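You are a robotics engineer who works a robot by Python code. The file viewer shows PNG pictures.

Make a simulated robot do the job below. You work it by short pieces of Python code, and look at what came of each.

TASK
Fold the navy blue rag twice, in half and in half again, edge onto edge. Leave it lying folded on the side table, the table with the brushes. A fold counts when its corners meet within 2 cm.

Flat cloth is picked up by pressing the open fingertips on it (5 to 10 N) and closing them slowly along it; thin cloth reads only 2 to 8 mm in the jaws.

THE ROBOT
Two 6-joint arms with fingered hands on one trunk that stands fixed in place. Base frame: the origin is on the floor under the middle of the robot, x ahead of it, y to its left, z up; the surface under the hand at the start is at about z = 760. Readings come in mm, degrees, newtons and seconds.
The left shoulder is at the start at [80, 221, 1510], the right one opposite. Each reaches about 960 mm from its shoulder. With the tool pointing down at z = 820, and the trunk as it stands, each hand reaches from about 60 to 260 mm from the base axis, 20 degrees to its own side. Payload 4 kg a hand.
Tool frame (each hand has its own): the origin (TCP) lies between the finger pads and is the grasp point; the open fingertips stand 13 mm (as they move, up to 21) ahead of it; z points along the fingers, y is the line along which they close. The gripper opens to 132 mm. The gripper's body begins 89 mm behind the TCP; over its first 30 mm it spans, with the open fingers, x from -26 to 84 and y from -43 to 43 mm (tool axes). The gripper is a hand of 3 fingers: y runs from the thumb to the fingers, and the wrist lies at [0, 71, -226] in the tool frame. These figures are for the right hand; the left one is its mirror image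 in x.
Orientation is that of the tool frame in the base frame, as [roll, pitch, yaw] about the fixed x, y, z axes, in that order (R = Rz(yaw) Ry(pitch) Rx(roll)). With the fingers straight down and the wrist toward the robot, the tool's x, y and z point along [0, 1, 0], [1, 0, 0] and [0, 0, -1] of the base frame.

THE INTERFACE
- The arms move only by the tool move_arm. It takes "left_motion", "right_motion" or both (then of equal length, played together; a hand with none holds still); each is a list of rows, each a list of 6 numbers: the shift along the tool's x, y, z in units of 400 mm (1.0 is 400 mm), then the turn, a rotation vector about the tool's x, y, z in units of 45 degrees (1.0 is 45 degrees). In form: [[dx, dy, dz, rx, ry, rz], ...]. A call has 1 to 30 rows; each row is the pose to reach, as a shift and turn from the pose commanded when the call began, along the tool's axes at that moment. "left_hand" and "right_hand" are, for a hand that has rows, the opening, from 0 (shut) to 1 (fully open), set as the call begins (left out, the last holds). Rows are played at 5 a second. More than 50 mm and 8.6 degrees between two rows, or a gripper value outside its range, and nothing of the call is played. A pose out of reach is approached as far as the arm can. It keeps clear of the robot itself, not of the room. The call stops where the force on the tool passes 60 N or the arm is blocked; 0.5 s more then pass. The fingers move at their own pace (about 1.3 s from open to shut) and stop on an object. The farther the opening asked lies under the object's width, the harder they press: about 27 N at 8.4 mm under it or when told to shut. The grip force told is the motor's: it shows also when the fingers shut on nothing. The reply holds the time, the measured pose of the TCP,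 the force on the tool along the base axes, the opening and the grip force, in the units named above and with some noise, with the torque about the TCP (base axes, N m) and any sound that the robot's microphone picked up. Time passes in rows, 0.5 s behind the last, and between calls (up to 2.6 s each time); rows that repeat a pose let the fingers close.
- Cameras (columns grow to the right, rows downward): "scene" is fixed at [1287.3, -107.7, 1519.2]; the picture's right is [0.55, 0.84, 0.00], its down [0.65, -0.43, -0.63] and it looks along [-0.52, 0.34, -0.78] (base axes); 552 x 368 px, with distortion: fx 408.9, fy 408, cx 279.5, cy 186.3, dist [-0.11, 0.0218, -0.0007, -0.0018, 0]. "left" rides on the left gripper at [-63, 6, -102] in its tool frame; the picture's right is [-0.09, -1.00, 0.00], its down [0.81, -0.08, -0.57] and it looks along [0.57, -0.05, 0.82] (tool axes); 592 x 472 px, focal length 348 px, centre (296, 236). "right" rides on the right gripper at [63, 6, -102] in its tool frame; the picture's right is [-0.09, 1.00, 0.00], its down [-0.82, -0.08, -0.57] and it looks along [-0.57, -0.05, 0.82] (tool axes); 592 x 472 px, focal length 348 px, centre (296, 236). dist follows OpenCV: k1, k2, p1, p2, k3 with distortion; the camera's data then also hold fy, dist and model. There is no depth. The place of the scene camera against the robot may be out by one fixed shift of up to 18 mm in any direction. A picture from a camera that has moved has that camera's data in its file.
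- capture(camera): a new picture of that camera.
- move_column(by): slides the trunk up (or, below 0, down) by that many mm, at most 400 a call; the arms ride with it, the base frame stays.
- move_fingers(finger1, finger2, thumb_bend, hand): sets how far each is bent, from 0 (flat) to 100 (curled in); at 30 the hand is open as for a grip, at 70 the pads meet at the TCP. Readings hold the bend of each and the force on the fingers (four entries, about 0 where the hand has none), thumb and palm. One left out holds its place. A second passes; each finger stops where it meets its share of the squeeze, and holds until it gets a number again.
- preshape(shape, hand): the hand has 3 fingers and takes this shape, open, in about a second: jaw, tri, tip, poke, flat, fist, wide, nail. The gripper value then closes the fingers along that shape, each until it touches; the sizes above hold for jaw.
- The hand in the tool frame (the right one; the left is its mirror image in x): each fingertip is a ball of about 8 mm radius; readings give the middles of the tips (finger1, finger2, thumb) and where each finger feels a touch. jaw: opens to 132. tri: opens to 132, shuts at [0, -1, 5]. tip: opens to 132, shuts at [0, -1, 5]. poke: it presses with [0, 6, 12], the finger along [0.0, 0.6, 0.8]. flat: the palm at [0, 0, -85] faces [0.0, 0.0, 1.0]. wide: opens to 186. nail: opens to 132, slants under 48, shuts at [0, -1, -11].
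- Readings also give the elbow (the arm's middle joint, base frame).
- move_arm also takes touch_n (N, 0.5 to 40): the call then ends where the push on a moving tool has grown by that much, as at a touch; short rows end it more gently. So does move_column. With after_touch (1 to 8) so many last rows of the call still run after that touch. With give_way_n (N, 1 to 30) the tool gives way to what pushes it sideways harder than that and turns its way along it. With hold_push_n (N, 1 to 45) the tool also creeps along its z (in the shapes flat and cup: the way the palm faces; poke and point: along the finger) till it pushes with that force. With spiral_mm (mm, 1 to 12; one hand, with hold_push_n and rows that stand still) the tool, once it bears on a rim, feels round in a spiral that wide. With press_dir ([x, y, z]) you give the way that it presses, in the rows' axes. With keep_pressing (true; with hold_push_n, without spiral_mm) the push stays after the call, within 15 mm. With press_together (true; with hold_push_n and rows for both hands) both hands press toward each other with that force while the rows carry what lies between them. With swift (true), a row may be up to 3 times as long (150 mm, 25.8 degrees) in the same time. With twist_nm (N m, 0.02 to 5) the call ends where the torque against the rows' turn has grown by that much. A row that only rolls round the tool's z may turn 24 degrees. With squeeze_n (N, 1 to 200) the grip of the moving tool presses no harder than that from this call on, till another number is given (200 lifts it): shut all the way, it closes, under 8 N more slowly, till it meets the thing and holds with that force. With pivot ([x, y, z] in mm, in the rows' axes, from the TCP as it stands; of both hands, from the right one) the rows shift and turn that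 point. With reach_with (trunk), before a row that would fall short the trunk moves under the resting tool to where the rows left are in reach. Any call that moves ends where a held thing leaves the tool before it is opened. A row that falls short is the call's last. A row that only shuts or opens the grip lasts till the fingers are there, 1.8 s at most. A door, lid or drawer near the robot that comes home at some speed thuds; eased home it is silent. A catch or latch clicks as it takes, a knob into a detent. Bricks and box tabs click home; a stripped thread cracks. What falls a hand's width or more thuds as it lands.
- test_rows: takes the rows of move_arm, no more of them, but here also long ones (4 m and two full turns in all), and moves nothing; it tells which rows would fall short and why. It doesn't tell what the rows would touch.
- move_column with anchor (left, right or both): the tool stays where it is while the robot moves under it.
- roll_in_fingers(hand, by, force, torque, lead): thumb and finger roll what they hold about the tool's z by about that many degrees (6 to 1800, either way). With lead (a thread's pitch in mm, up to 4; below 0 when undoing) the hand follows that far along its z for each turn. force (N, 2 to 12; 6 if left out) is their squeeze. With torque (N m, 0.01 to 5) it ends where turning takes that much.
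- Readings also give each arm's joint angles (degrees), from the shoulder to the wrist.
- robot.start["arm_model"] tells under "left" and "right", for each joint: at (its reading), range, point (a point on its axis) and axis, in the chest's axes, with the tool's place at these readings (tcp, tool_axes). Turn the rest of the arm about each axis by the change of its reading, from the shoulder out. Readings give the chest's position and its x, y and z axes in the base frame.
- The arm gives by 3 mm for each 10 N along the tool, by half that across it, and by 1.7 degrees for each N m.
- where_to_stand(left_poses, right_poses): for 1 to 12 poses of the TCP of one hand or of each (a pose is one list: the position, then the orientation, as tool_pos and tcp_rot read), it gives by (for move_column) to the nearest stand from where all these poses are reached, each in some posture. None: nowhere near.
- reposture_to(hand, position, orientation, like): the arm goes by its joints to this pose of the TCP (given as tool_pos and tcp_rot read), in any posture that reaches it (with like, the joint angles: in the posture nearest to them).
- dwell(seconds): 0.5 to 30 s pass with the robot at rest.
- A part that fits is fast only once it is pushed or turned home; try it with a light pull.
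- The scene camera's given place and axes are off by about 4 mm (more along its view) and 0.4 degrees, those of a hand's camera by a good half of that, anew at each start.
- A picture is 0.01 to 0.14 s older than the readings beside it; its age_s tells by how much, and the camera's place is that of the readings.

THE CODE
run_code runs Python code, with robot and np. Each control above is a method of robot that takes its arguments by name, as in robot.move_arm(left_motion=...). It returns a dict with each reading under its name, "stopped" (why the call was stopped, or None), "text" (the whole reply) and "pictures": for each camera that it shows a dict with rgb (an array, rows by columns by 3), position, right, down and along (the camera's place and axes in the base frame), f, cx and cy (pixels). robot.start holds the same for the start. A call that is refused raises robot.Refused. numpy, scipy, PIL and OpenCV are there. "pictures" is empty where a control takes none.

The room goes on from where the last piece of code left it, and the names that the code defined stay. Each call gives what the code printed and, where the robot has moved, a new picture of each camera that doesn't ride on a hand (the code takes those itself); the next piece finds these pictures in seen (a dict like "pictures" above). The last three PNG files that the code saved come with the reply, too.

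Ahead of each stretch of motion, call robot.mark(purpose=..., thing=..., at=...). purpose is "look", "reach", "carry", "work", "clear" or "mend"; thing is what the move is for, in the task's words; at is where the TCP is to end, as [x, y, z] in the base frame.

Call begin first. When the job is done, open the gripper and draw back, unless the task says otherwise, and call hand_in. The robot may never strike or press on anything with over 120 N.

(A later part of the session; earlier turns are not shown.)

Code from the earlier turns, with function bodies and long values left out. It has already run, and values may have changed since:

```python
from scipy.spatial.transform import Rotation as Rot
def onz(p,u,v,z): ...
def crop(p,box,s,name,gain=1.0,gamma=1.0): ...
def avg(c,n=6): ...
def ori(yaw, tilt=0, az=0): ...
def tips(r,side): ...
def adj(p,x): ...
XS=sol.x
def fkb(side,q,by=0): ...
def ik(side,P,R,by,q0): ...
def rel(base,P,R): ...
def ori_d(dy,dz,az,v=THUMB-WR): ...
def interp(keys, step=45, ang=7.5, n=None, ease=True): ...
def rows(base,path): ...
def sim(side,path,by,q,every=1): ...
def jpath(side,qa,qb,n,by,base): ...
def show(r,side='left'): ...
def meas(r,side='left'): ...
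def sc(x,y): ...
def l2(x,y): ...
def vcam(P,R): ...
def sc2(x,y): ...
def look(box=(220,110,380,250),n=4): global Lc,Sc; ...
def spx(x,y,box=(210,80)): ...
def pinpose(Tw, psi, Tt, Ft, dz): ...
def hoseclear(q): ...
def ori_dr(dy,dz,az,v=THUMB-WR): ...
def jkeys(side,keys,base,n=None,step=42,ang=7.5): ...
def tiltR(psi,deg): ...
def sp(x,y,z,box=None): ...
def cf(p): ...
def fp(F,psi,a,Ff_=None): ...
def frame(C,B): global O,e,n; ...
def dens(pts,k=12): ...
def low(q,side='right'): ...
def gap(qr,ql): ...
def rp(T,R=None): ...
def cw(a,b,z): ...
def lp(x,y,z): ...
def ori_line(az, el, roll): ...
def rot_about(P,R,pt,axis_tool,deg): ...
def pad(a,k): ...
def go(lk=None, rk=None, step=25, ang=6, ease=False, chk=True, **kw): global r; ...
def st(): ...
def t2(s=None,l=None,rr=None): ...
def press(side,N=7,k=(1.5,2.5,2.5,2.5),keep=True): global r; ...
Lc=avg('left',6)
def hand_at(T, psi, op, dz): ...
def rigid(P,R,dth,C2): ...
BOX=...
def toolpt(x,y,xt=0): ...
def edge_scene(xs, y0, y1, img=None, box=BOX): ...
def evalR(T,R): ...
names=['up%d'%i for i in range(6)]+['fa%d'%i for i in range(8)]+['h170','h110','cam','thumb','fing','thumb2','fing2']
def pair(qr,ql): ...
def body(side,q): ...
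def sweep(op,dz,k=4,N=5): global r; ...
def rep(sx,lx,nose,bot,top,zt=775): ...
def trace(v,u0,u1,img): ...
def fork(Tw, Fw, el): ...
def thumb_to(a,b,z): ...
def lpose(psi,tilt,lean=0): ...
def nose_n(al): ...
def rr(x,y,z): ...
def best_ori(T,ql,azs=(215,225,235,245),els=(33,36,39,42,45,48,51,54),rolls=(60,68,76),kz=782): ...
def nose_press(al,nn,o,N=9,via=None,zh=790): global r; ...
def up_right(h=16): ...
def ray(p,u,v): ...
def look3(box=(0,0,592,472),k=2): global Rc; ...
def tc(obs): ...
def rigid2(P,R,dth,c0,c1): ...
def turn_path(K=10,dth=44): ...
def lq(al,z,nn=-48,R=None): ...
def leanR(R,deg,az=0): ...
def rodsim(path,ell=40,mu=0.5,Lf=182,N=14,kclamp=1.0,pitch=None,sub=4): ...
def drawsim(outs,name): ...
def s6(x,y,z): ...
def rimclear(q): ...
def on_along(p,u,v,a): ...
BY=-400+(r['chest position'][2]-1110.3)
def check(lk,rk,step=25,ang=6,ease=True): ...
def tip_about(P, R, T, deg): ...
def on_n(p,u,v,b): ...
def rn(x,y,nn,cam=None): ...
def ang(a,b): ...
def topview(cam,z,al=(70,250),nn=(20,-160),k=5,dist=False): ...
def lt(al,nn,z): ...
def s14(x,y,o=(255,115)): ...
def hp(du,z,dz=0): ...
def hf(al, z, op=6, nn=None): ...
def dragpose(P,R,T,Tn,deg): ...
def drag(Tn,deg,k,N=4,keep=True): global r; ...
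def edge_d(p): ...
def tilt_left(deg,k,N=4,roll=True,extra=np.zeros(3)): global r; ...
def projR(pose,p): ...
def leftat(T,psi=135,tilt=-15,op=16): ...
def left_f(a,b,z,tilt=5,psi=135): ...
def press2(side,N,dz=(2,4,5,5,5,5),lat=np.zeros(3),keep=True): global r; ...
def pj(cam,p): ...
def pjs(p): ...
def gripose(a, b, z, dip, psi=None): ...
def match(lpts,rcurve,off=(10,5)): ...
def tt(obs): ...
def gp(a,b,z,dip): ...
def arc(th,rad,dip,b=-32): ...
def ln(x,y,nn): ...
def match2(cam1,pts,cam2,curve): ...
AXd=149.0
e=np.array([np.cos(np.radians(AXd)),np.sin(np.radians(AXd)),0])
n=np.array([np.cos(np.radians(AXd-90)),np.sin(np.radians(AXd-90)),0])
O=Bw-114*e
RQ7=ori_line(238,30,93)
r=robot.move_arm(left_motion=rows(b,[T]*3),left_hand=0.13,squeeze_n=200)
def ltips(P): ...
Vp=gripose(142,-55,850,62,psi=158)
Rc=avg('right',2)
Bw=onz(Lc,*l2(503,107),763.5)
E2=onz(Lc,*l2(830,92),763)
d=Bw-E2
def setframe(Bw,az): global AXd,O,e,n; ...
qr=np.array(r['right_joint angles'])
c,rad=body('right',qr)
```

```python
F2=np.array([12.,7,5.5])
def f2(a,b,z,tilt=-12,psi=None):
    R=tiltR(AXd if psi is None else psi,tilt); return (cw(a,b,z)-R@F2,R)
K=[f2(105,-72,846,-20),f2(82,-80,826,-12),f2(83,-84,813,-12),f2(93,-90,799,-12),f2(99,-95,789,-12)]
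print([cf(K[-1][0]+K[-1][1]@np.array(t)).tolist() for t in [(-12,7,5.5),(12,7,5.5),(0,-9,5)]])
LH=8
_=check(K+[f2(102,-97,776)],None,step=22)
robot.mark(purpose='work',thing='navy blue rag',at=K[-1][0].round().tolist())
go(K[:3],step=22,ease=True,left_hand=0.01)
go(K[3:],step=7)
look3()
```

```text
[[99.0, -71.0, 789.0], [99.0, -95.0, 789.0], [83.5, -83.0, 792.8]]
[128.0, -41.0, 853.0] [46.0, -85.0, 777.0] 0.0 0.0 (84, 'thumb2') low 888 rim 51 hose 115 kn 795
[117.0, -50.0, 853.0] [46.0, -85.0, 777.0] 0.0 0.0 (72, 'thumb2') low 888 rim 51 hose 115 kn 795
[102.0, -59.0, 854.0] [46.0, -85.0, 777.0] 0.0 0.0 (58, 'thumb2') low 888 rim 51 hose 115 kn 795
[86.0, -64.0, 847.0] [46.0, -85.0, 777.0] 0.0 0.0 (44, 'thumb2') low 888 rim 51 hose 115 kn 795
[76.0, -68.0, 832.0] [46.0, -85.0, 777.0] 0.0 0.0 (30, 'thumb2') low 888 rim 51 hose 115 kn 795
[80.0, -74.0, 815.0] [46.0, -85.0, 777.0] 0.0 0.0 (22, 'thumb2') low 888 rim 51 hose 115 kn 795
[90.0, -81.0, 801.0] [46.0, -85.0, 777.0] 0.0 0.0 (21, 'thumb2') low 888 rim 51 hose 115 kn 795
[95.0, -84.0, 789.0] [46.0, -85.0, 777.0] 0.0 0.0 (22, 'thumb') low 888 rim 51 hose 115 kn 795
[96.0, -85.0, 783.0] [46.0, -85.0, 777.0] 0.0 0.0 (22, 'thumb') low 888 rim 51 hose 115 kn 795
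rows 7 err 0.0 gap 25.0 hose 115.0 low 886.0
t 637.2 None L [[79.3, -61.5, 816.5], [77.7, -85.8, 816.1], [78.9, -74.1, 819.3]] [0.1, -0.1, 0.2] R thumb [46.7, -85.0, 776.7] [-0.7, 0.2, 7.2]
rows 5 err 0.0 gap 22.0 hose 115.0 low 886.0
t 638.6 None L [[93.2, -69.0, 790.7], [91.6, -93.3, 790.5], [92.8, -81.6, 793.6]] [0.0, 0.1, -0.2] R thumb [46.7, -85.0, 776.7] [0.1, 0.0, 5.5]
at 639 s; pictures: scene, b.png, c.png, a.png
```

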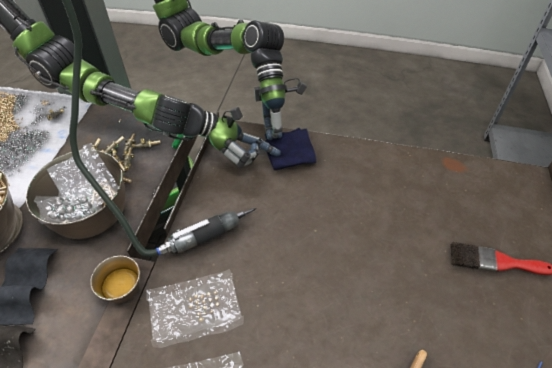

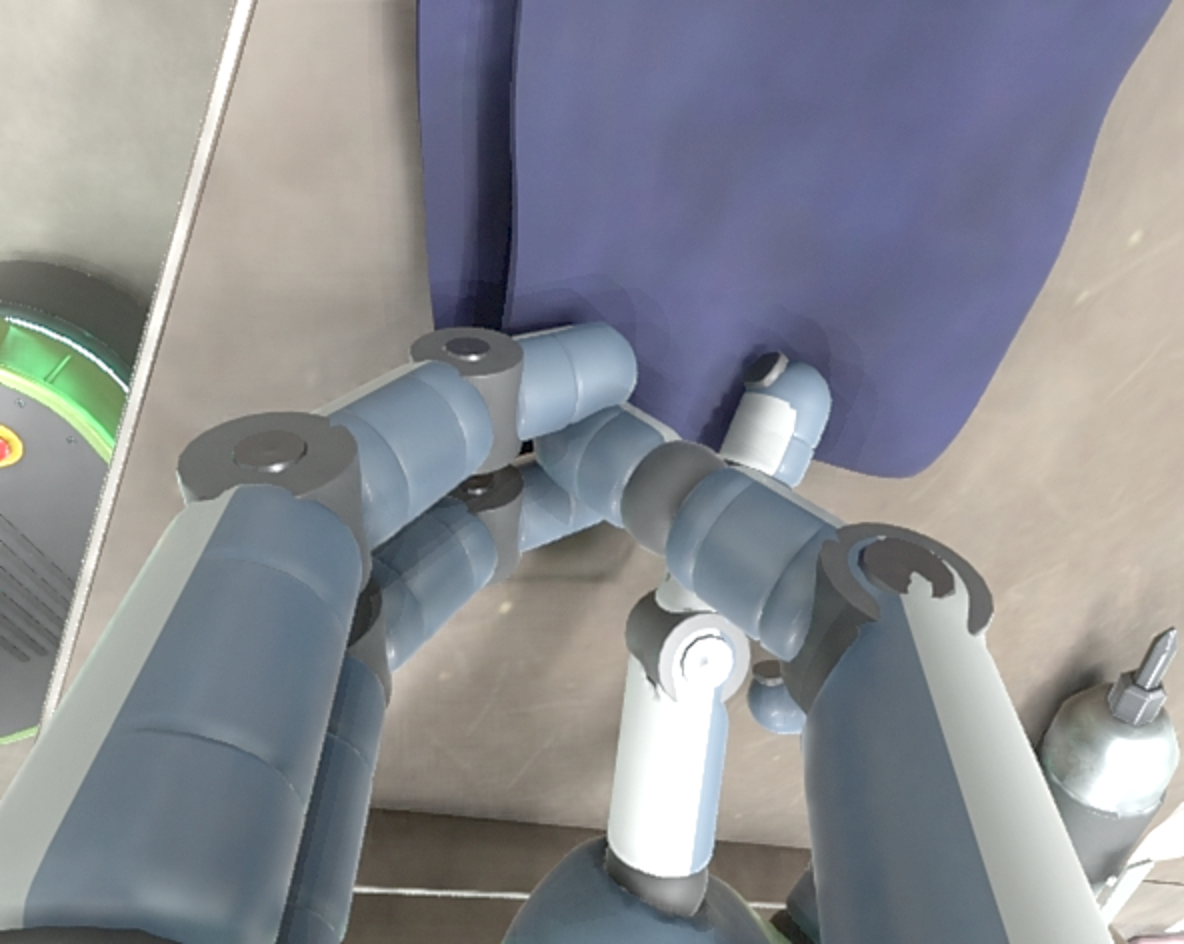

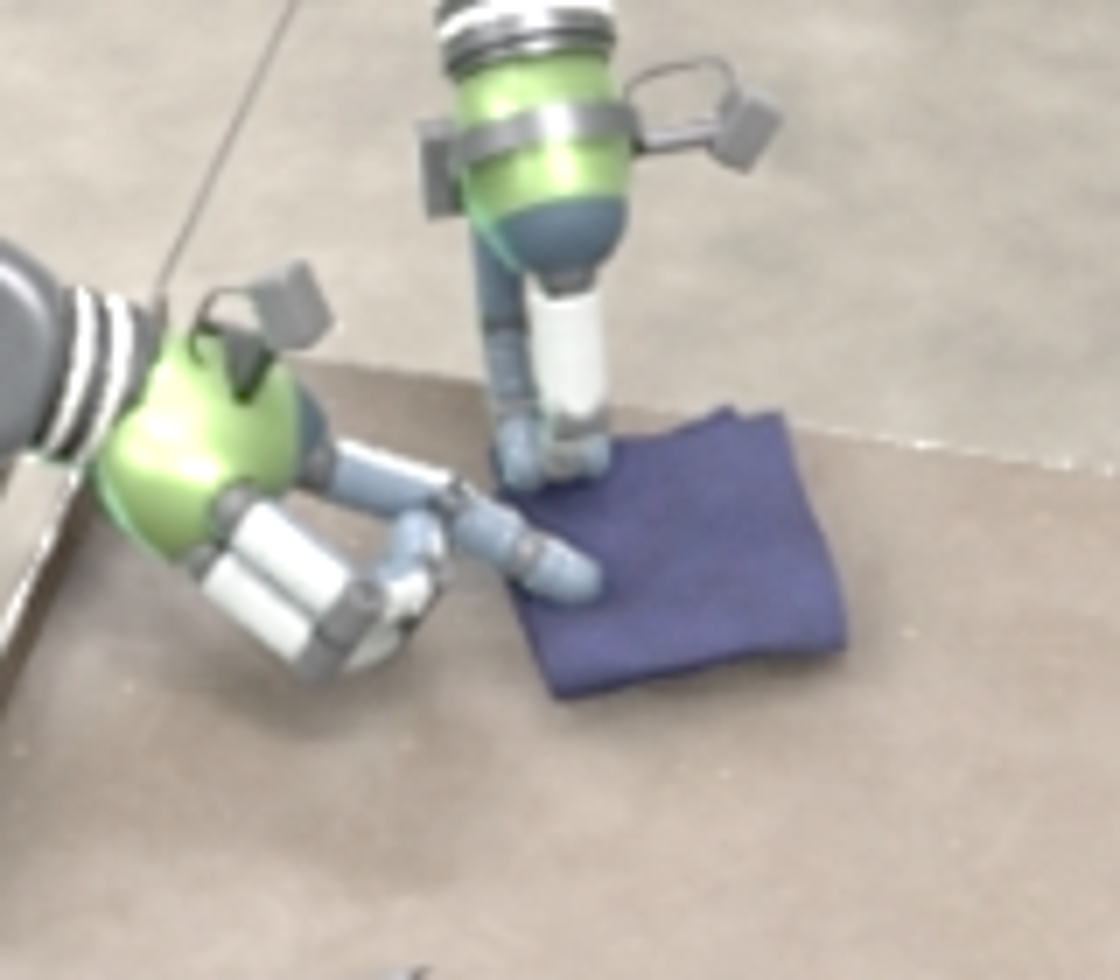

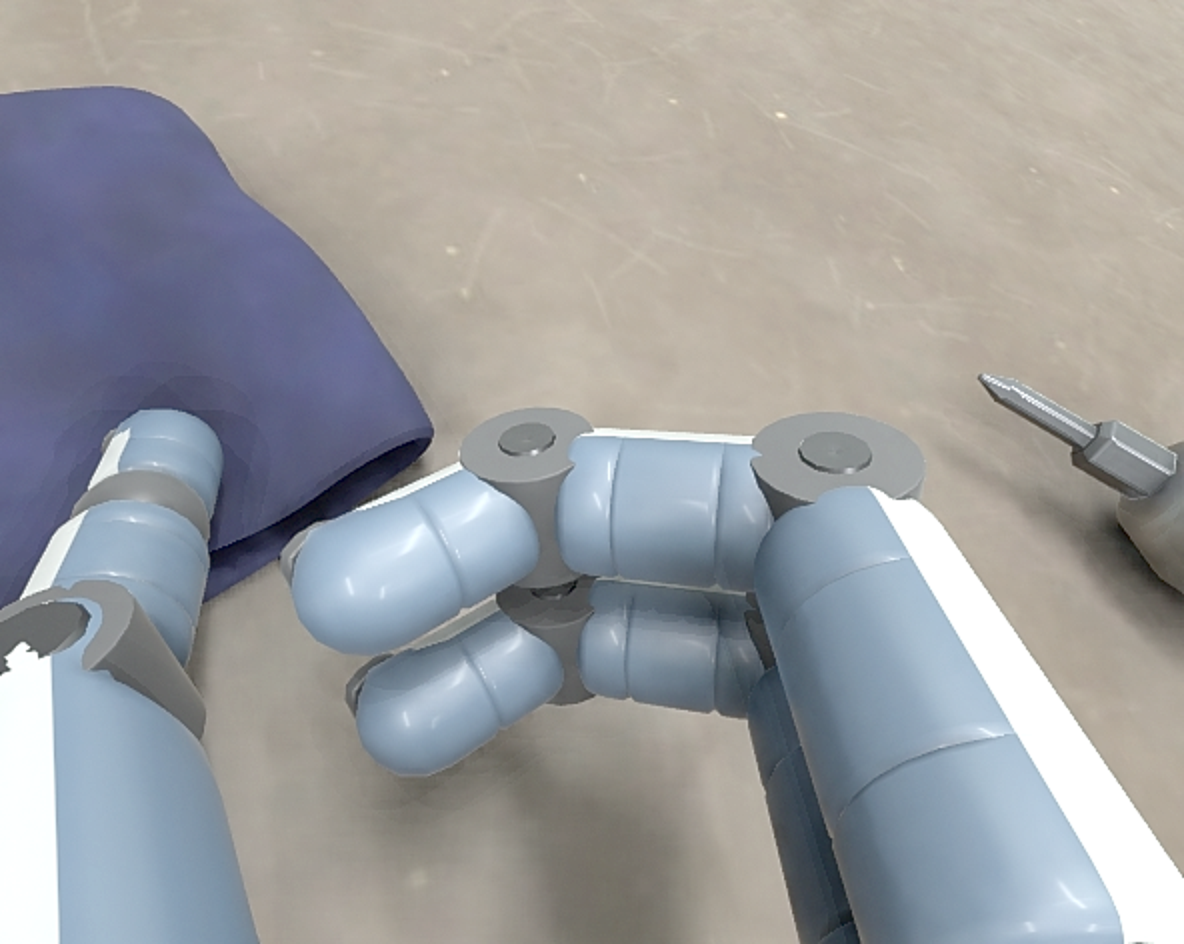

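```python
Sc=adj(avg('scene',12),XS); crop(Sc,(283,160,350,190),16,'c.png',1.6,0.6); crop(Sc,(280,160,345,200),16,'c.png',1.6,0.6)
print(BOX); crop(Sc,(BOX[0]+62,BOX[1]+50,BOX[0]+125,BOX[1]+85),18,'c.png',1.6,0.6)
print('D',[cf(sp(730,405,z)).tolist() for z in (775,780,785)],'C',[cf(sp(779,413,z)).tolist() for z in (780,785,790)])
print('hem end',[cf(sp(491,452,z)).tolist() for z in (770,778,785)])
print('C edge',[lp(*p,z).tolist() for p,z in [((518,10),788),((512,170),786),((506,320),782)]])
print('D edge',[lp(*p,z).tolist() for p,z in [((420,10),776),((422,170),774),((433,320),772)]])
show(r)
```

```text
(195, 70, 355, 210)
D [[123.3, -6.6, 775.0], [118.1, -8.2, 780.0], [113.0, -9.8, 785.0]] C [[109.8, 8.7, 780.0], [104.7, 6.9, 785.0], [99.5, 5.2, 790.0]]
hem end [[123.6, -99.1, 770.0], [115.2, -100.7, 778.0], [108.0, -102.1, 785.0]]
C edge [[106.6, -21.6, 788.0], [106.6, -40.8, 786.0], [106.5, -65.4, 782.0]]
D edge [[118.4, -23.2, 776.0], [119.1, -44.2, 774.0], [118.4, -69.8, 772.0]]
t 638.6 stopped None
  tool_pos [662.2, 307.4, 793.6]
  tcp_rot [-168.1, -0.3, -110.0]
  contact_force [0.0, 0.1, -0.2]
  grip_width 0.0
  finger_force 27.3
  finger forces [0.1, 0.0, 0.0, 0.1, 0.0, 0.0]
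  fingertips [[-12.0, 1.0, 2.7], [12.3, -0.5, 3.3], [0.6, 0.0, 0.0]]
  joint angles [14.9, 19.1, 0.0, 93.8, 29.0, -69.2, 145.8]
  elbow [234.5, 260.7, 903.8]
  tips [[665.9, 318.8, 790.7], [659.1, 295.4, 790.5], [662.0, 306.8, 793.6]] chest [3.6, 1.1, 1245.1]
["left joints allow a turn about the tool's z of: [80.0, -20.0]"]
at 639 s; pictures: c.png
```

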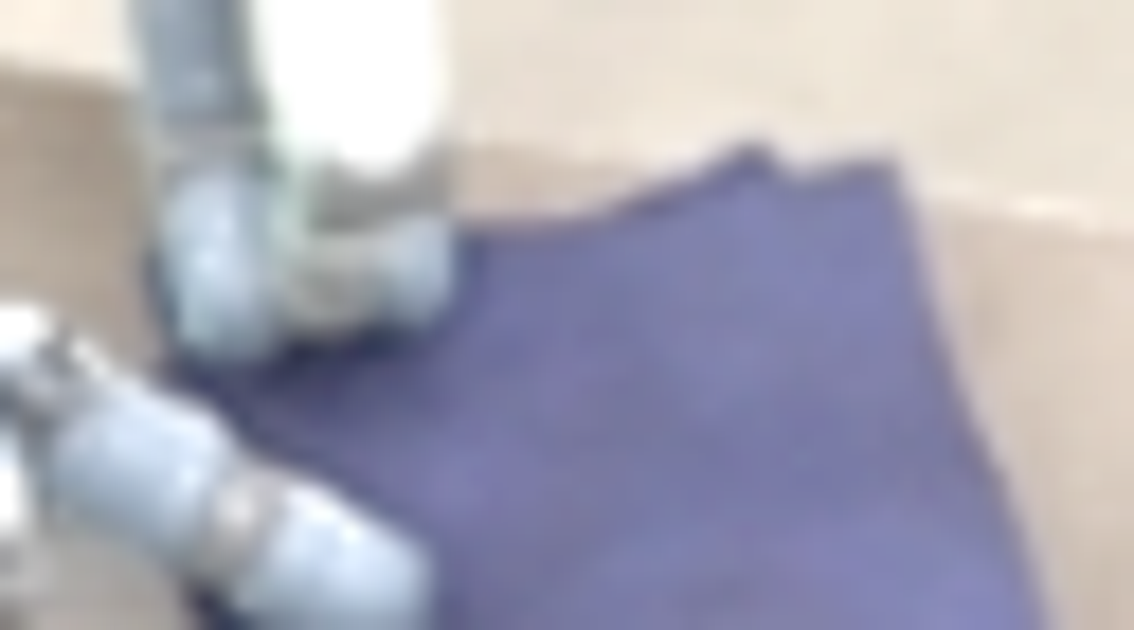

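```python
F2=np.array([12.3,-0.5,3.3])
K=[f2(96,-92,789),f2(97.5,-93.5,785.5),f2(98,-98,783),f2(98,-103,780)]
robot.mark(purpose='work',thing='navy blue rag',at=K[-1][0].round().tolist())
go(K,step=3.5)
look3()
Sc=adj(avg('scene',12),XS); crop(Sc,(BOX[0]+62,BOX[1]+50,BOX[0]+125,BOX[1]+85),18,'a.png',1.6,0.6)
```

```text
rows 6 err 0.0 gap 23.0 hose 115.0 low 886.0
t 640.1 None L [[99.2, -79.4, 781.4], [97.6, -103.7, 781.1], [98.8, -92.0, 784.2]] [-0.2, -0.3, -0.2] R thumb [46.7, -85.1, 776.7] [0.2, -0.5, 5.4]
at 640 s; pictures: scene, b.png, c.png, a.png
```

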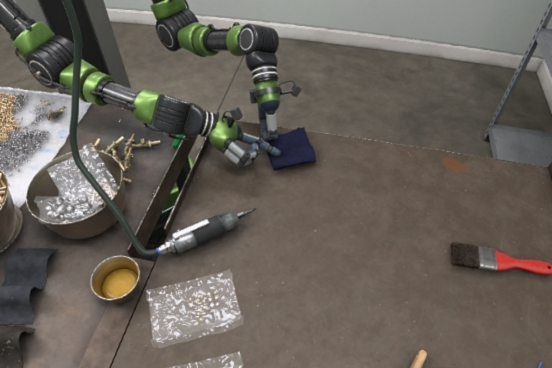

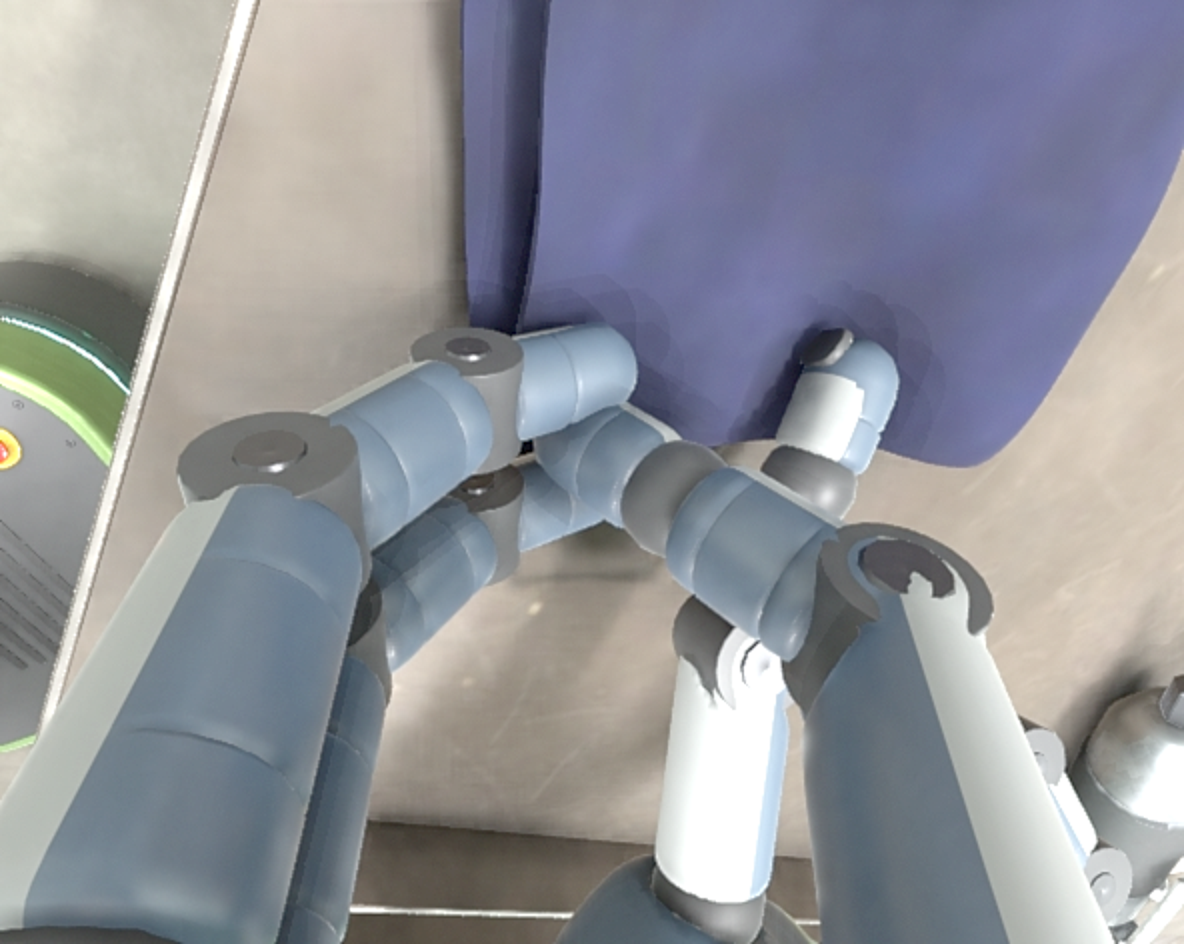

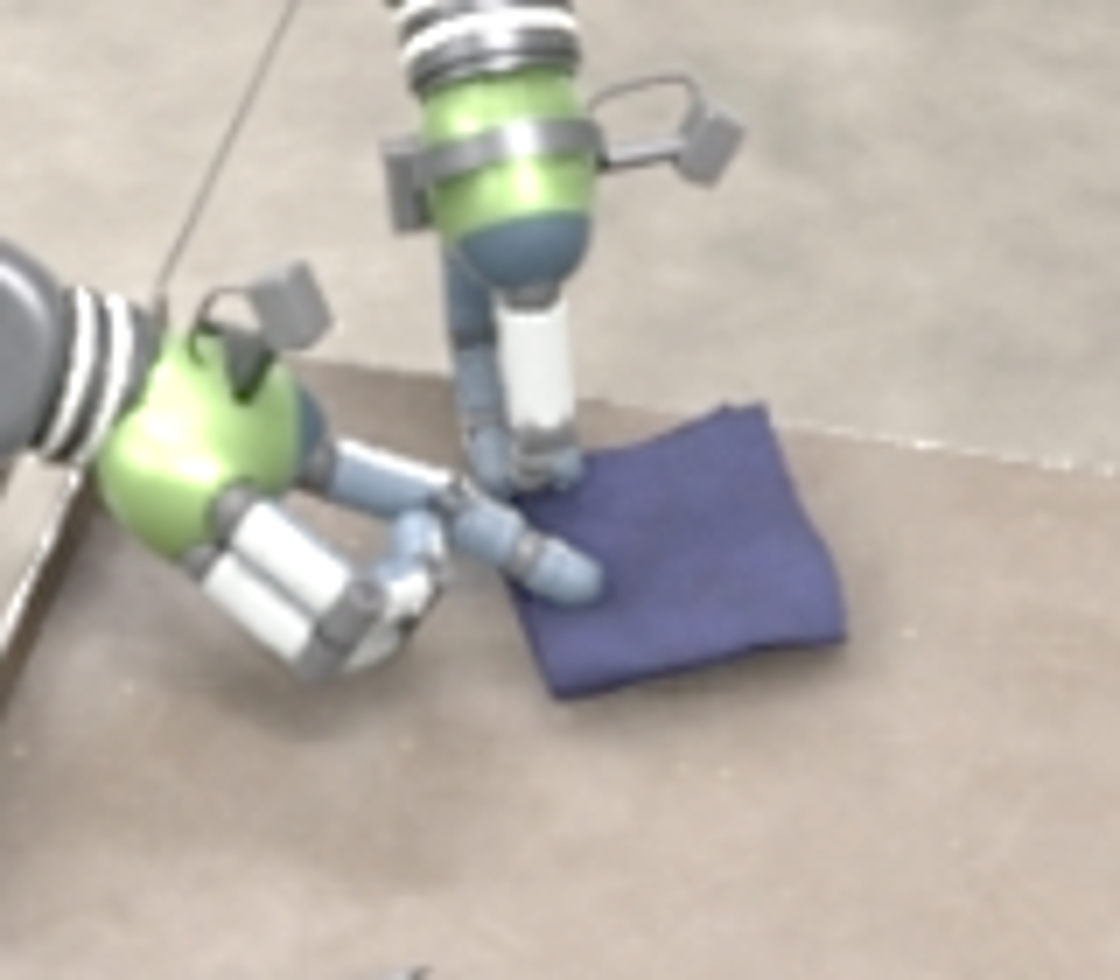

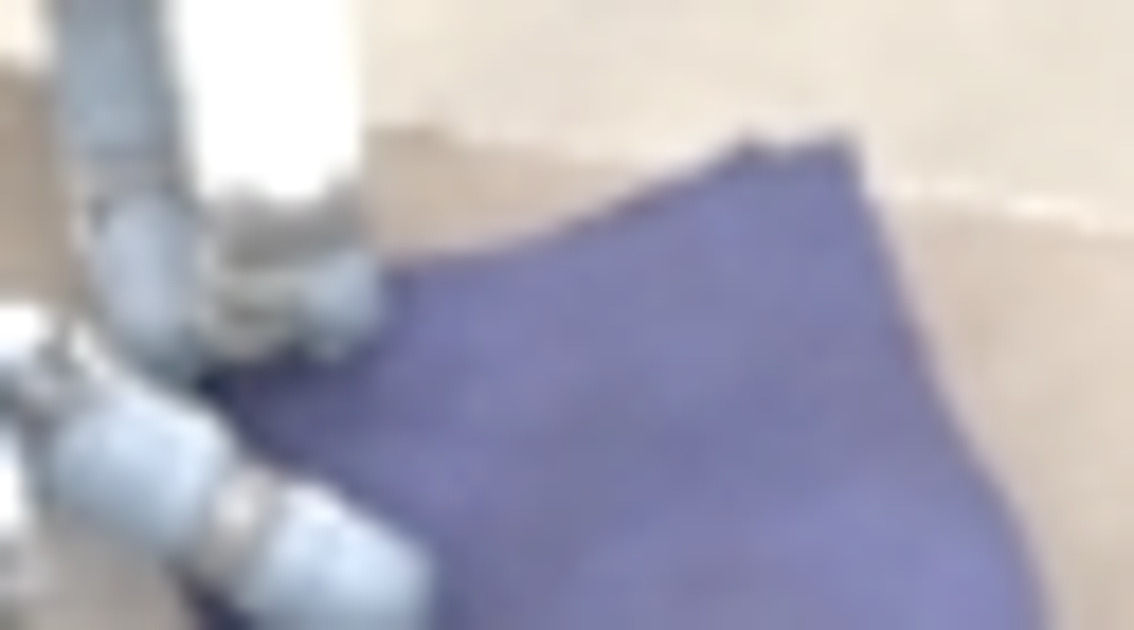

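```python
def f2r(a,b,z,roll,tilt=-12):
    R=Rot.from_rotvec(e*np.radians(roll)).as_matrix()@tiltR(AXd,tilt); return (cw(a,b,z)-R@F2,R)
print(ltips(f2r(98,-104,778,10)),ltips(f2r(98,-104,778,-10)))
sg=10 if ltips(f2r(98,-104,778,10))[0][2]>778 else -10
robot.mark(purpose='work',thing='navy blue rag',at=f2r(98,-104,775,sg)[0].round().tolist())
go([f2r(98,-103.5,780,sg*0.7),f2r(98,-104.5,777.5,sg)],step=2,ang=3)
press2('left',9,dz=(1.5,3,3,3),keep=True)
look3()
Sc=adj(avg('scene',12),XS); crop(Sc,(BOX[0]+62,BOX[1]+50,BOX[0]+125,BOX[1]+85),18,'a.png',1.6,0.6)
```

```text
[[99.6, -80.0, 774.1], [98.0, -104.0, 778.0], [99.2, -91.9, 779.0]] [[99.6, -80.1, 782.5], [98.0, -104.0, 778.0], [99.2, -93.0, 783.1]]
rows 4 err 0.0 gap 15.0 hose 115.0 low 886.0
t 642.0 None L [[99.2, -80.1, 781.5], [97.6, -104.0, 777.0], [98.7, -93.0, 782.1]] [0.8, -0.3, 1.2] R thumb [46.7, -85.1, 776.8] [-0.9, 0.6, 5.7]
t 643.0 None L [[99.5, -79.4, 776.9], [97.2, -103.3, 772.1], [99.1, -92.3, 777.5]] [-2.0, 1.0, 9.5] R thumb [47.0, -85.4, 777.0] [-0.8, 1.3, 5.6]
at 643 s; pictures: scene, b.png, c.png, a.png
```

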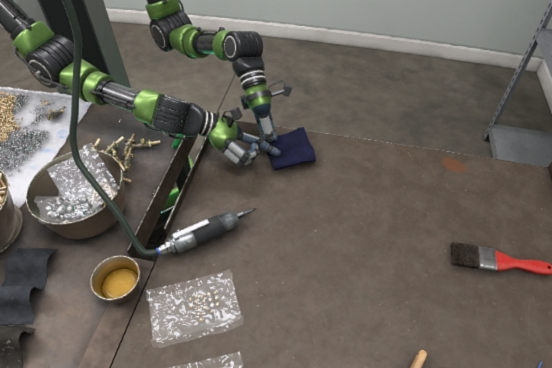

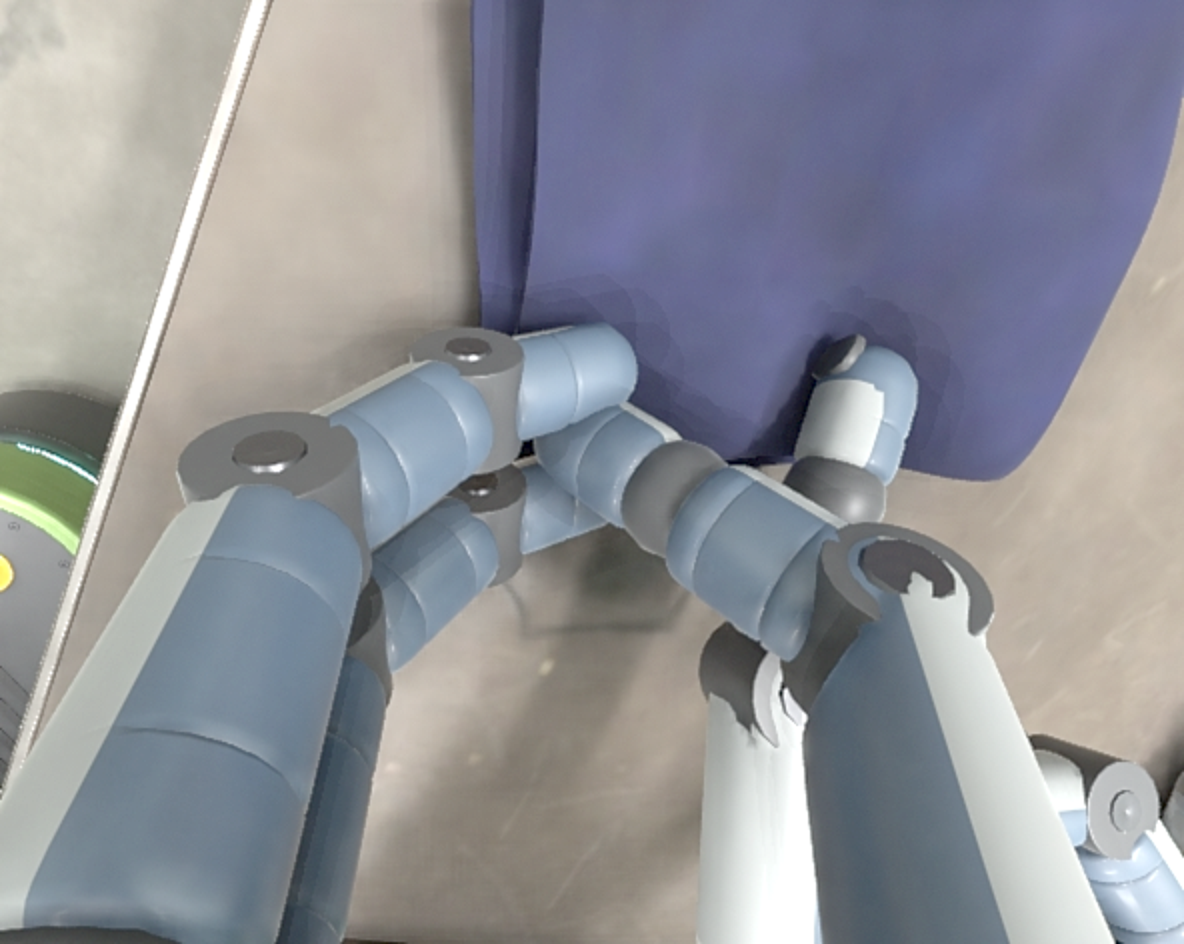

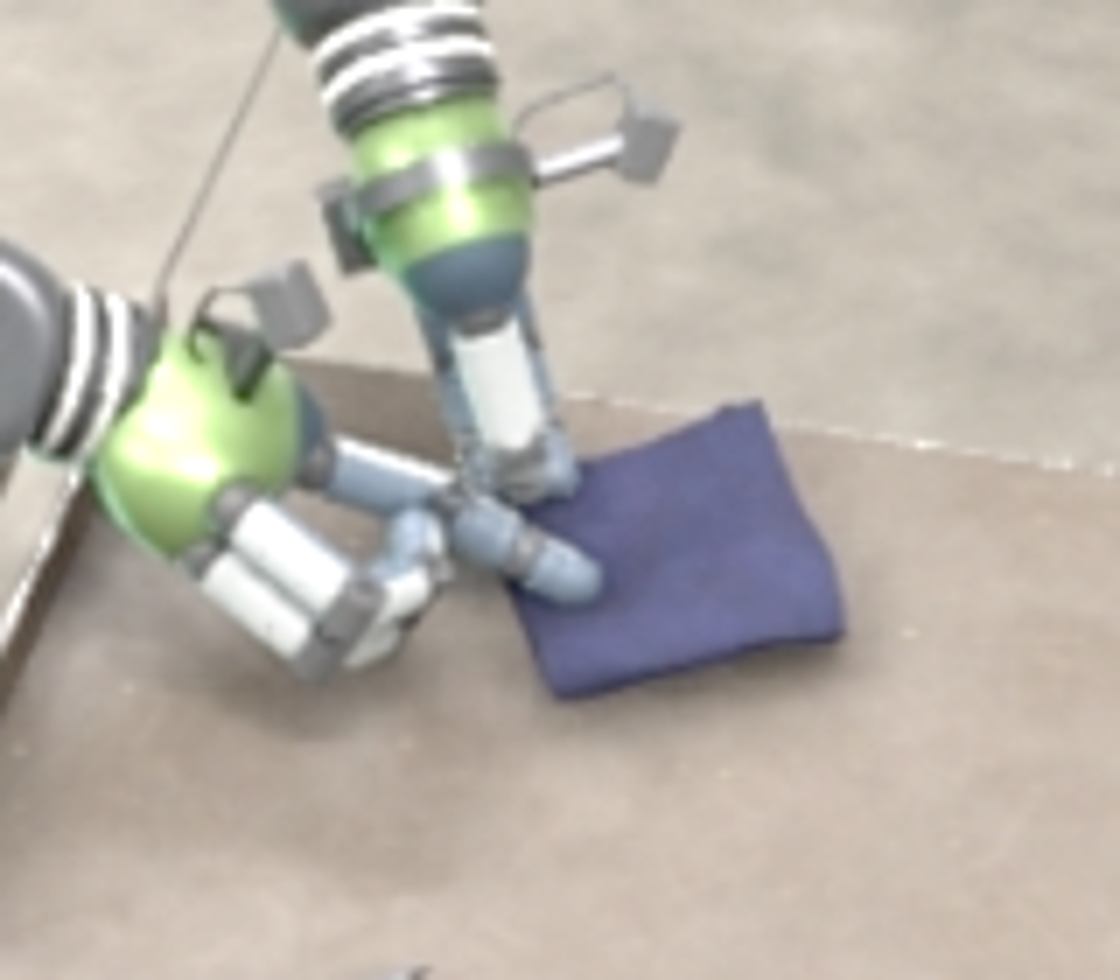

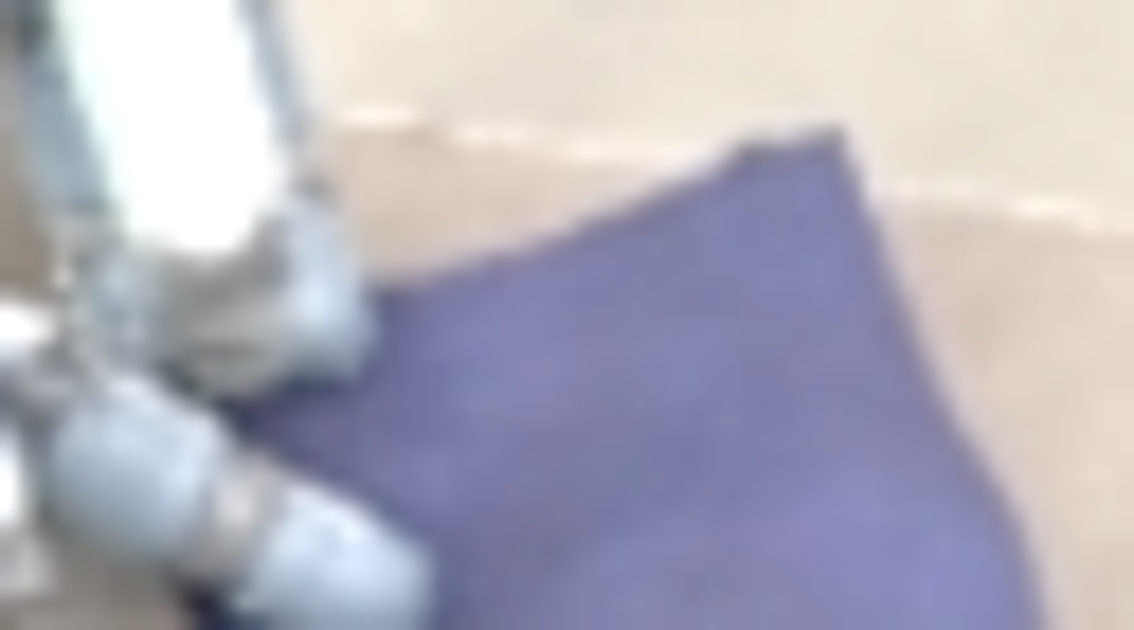

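```python
robot.mark(purpose='work',thing='navy blue rag',at=rp(cw(12,-88,776),RQ7)[0].round().tolist())
go(None,[rp(cw(42,-85,798),RQ7),rp(cw(16,-87,802),RQ7),rp(cw(11,-88,786),RQ7)],step=14,ease=True)
look3()
```

```text
rows 7 err 0.0 gap 1.0 hose 88.0 low 889.0
NOT RUN [[  0.   4. 113. 889.]
 [  0.   1. 109. 893.]
 [  0.   3. 105. 897.]
 [  0.  16.  95. 904.]
 [  0.  25.  88. 908.]
 [  0.  29.  88. 908.]
 [  0.  30.  89. 907.]]
at 643 s; pictures: b.png, c.png, a.png
```

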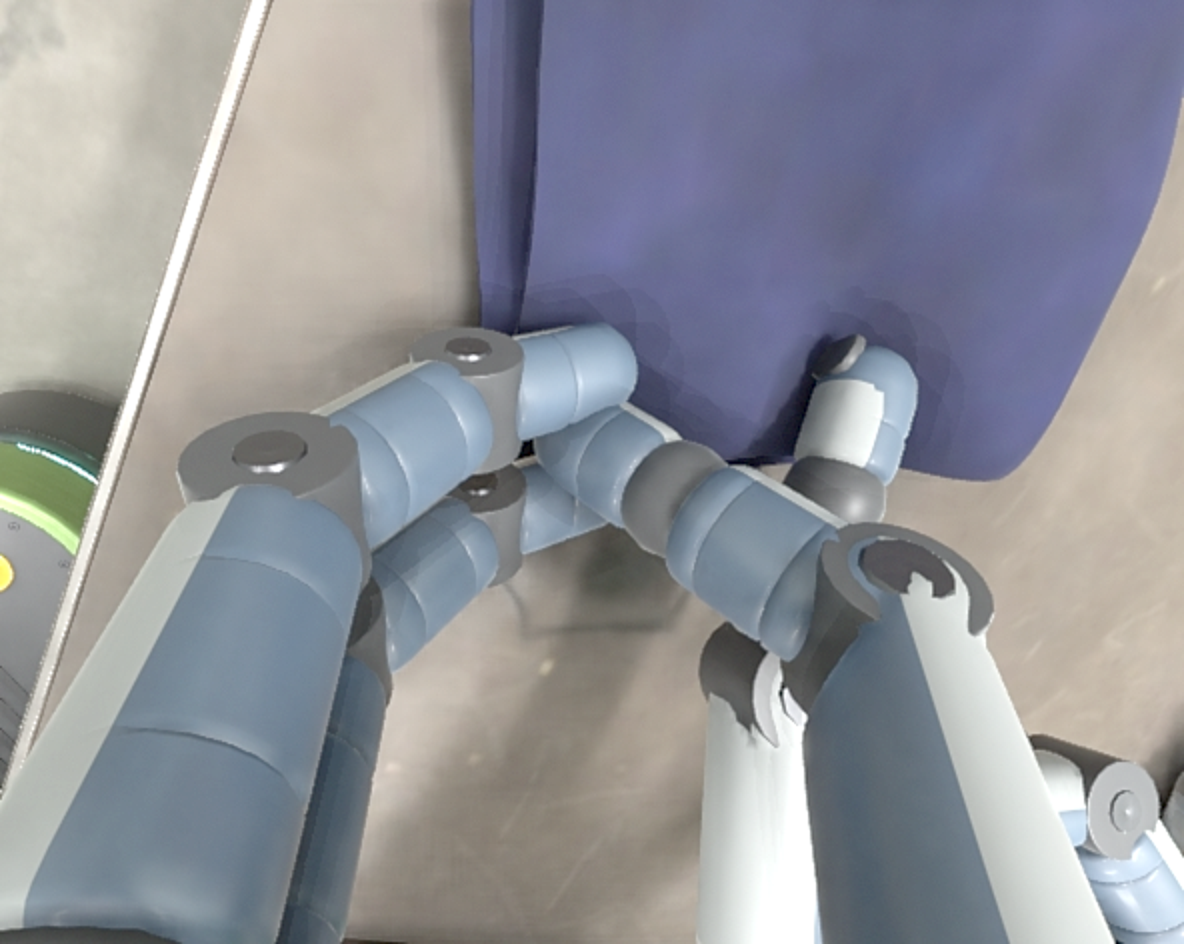

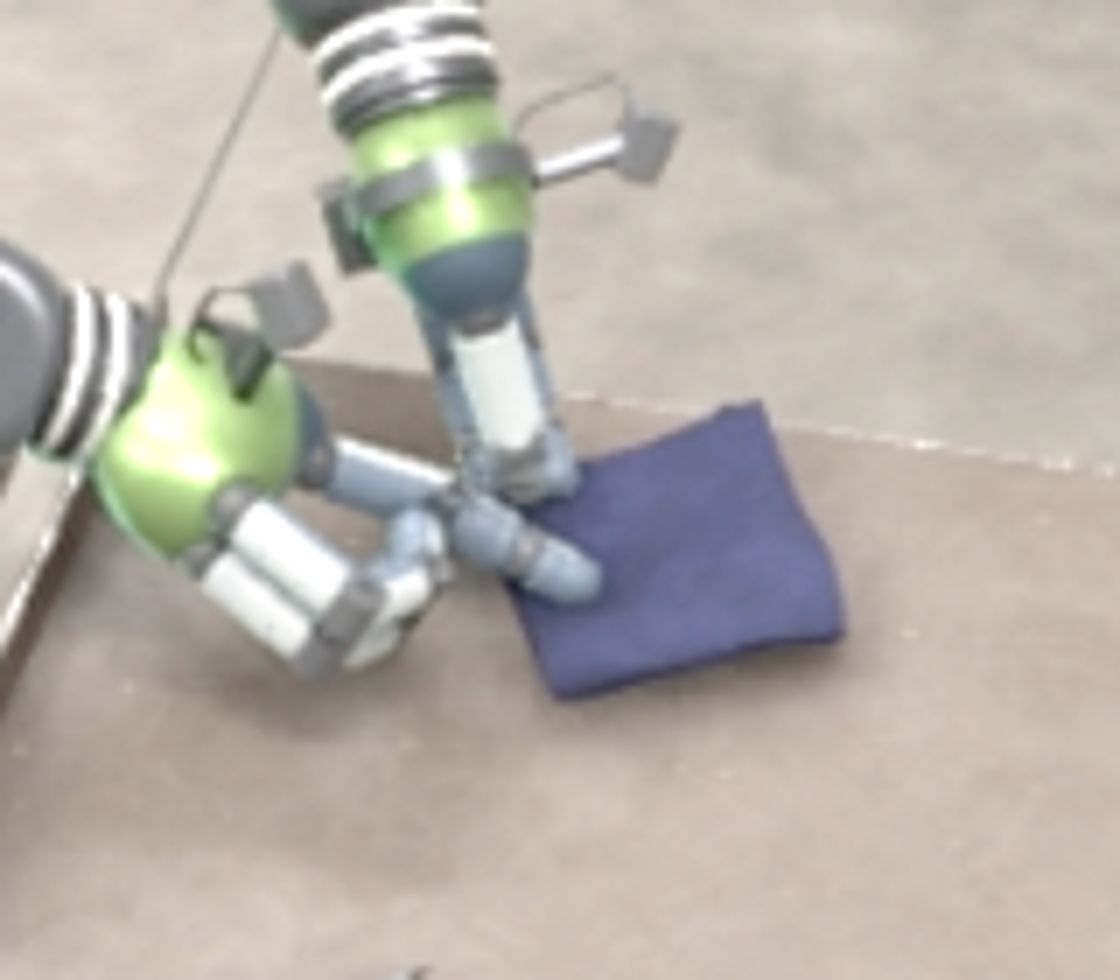

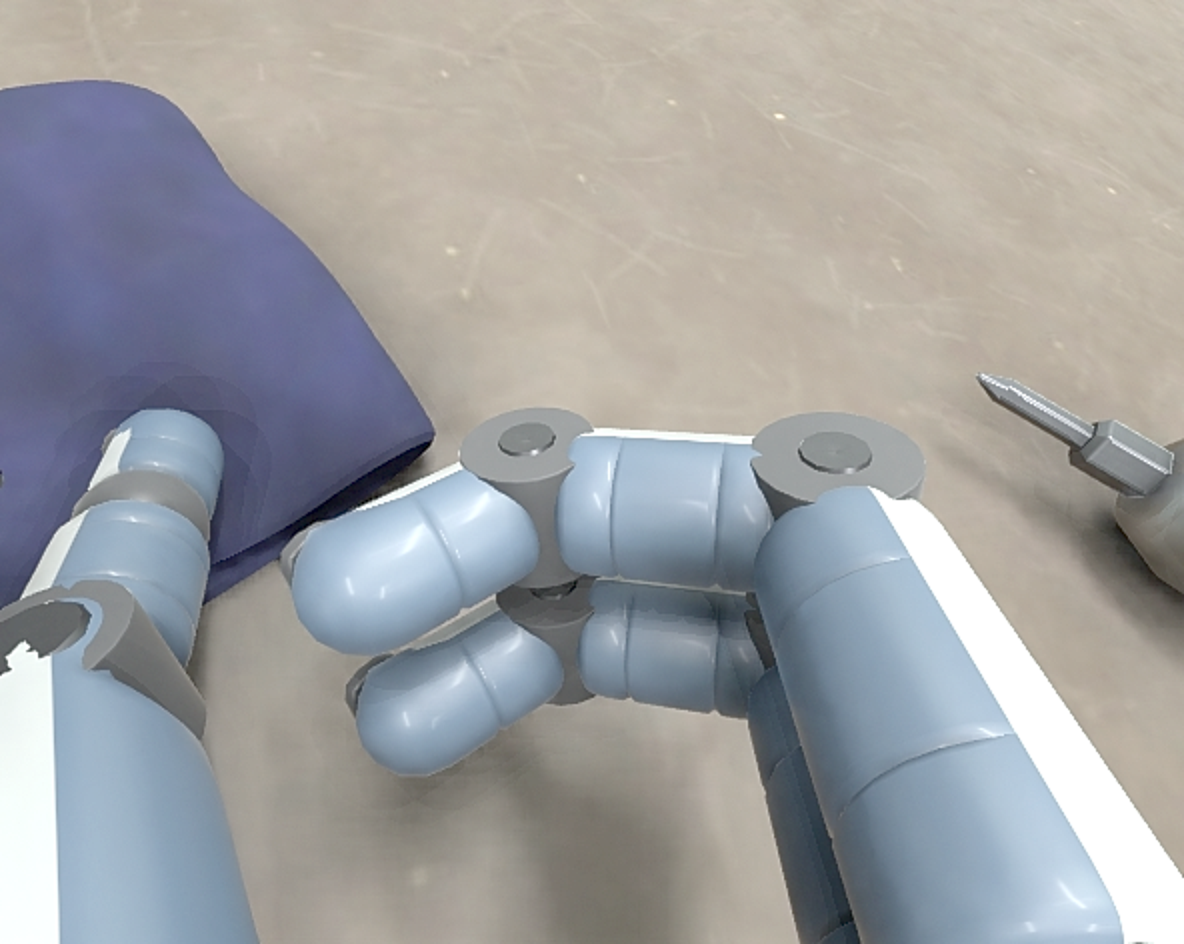

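```python
print(pair(np.array(r['right_joint angles']),np.array(r['left_joint angles'])))
RK=[rp(cw(36,-86,792),RQ7),rp(cw(16,-87,800),RQ7),rp(cw(11,-88,787),RQ7)]
_=check(None,RK,step=10)
```

```text
(10, 'thumb2', [674.0, 256.0, 796.0], 'thumb2', [669.0, 283.0, 820.0])
[99.0, -92.0, 778.0] [45.0, -86.0, 780.0] 0.0 0.0 (9, 'thumb2') low 889 rim 54 hose 113 kn 798
[99.0, -92.0, 778.0] [42.0, -86.0, 786.0] 0.0 0.0 (7, 'thumb2') low 892 rim 61 hose 109 kn 805
[99.0, -92.0, 778.0] [36.0, -86.0, 792.0] 0.0 0.0 (8, 'thumb2') low 896 rim 69 hose 105 kn 811
[99.0, -92.0, 778.0] [28.0, -86.0, 796.0] 0.0 0.0 (14, 'thumb2') low 901 rim 74 hose 98 kn 816
[99.0, -92.0, 778.0] [19.0, -87.0, 800.0] 0.0 0.0 (21, 'thumb2') low 906 rim 79 hose 91 kn 819
[99.0, -92.0, 778.0] [14.0, -87.0, 798.0] 0.0 0.0 (26, 'thumb2') low 908 rim 78 hose 88 kn 818
[99.0, -92.0, 778.0] [12.0, -88.0, 791.0] 0.0 0.0 (29, 'thumb2') low 908 rim 72 hose 88 kn 811
[99.0, -92.0, 778.0] [11.0, -88.0, 787.0] 0.0 0.0 (31, 'thumb2') low 907 rim 68 hose 88 kn 806
at 643 s; pictures: none, as the robot has not moved
```

```python
RK=[rp(cw(34,-86,792),RQ7),rp(cw(16,-87,801),RQ7),rp(cw(11,-88,790),RQ7)]
robot.mark(purpose='work',thing='navy blue rag',at=rp(cw(12,-88,776),RQ7)[0].round().tolist())
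go(None,RK,step=12,ease=True,chk=False)
look3()
```

```text
t 644.9 None L [[99.0, -79.4, 776.8], [96.7, -103.4, 772.0], [98.6, -92.3, 777.4]] [-1.4, 0.5, 9.0] R thumb [11.3, -88.0, 787.0] [0.4, 0.0, 0.4]
at 645 s; pictures: scene, b.png, c.png, a.png
```

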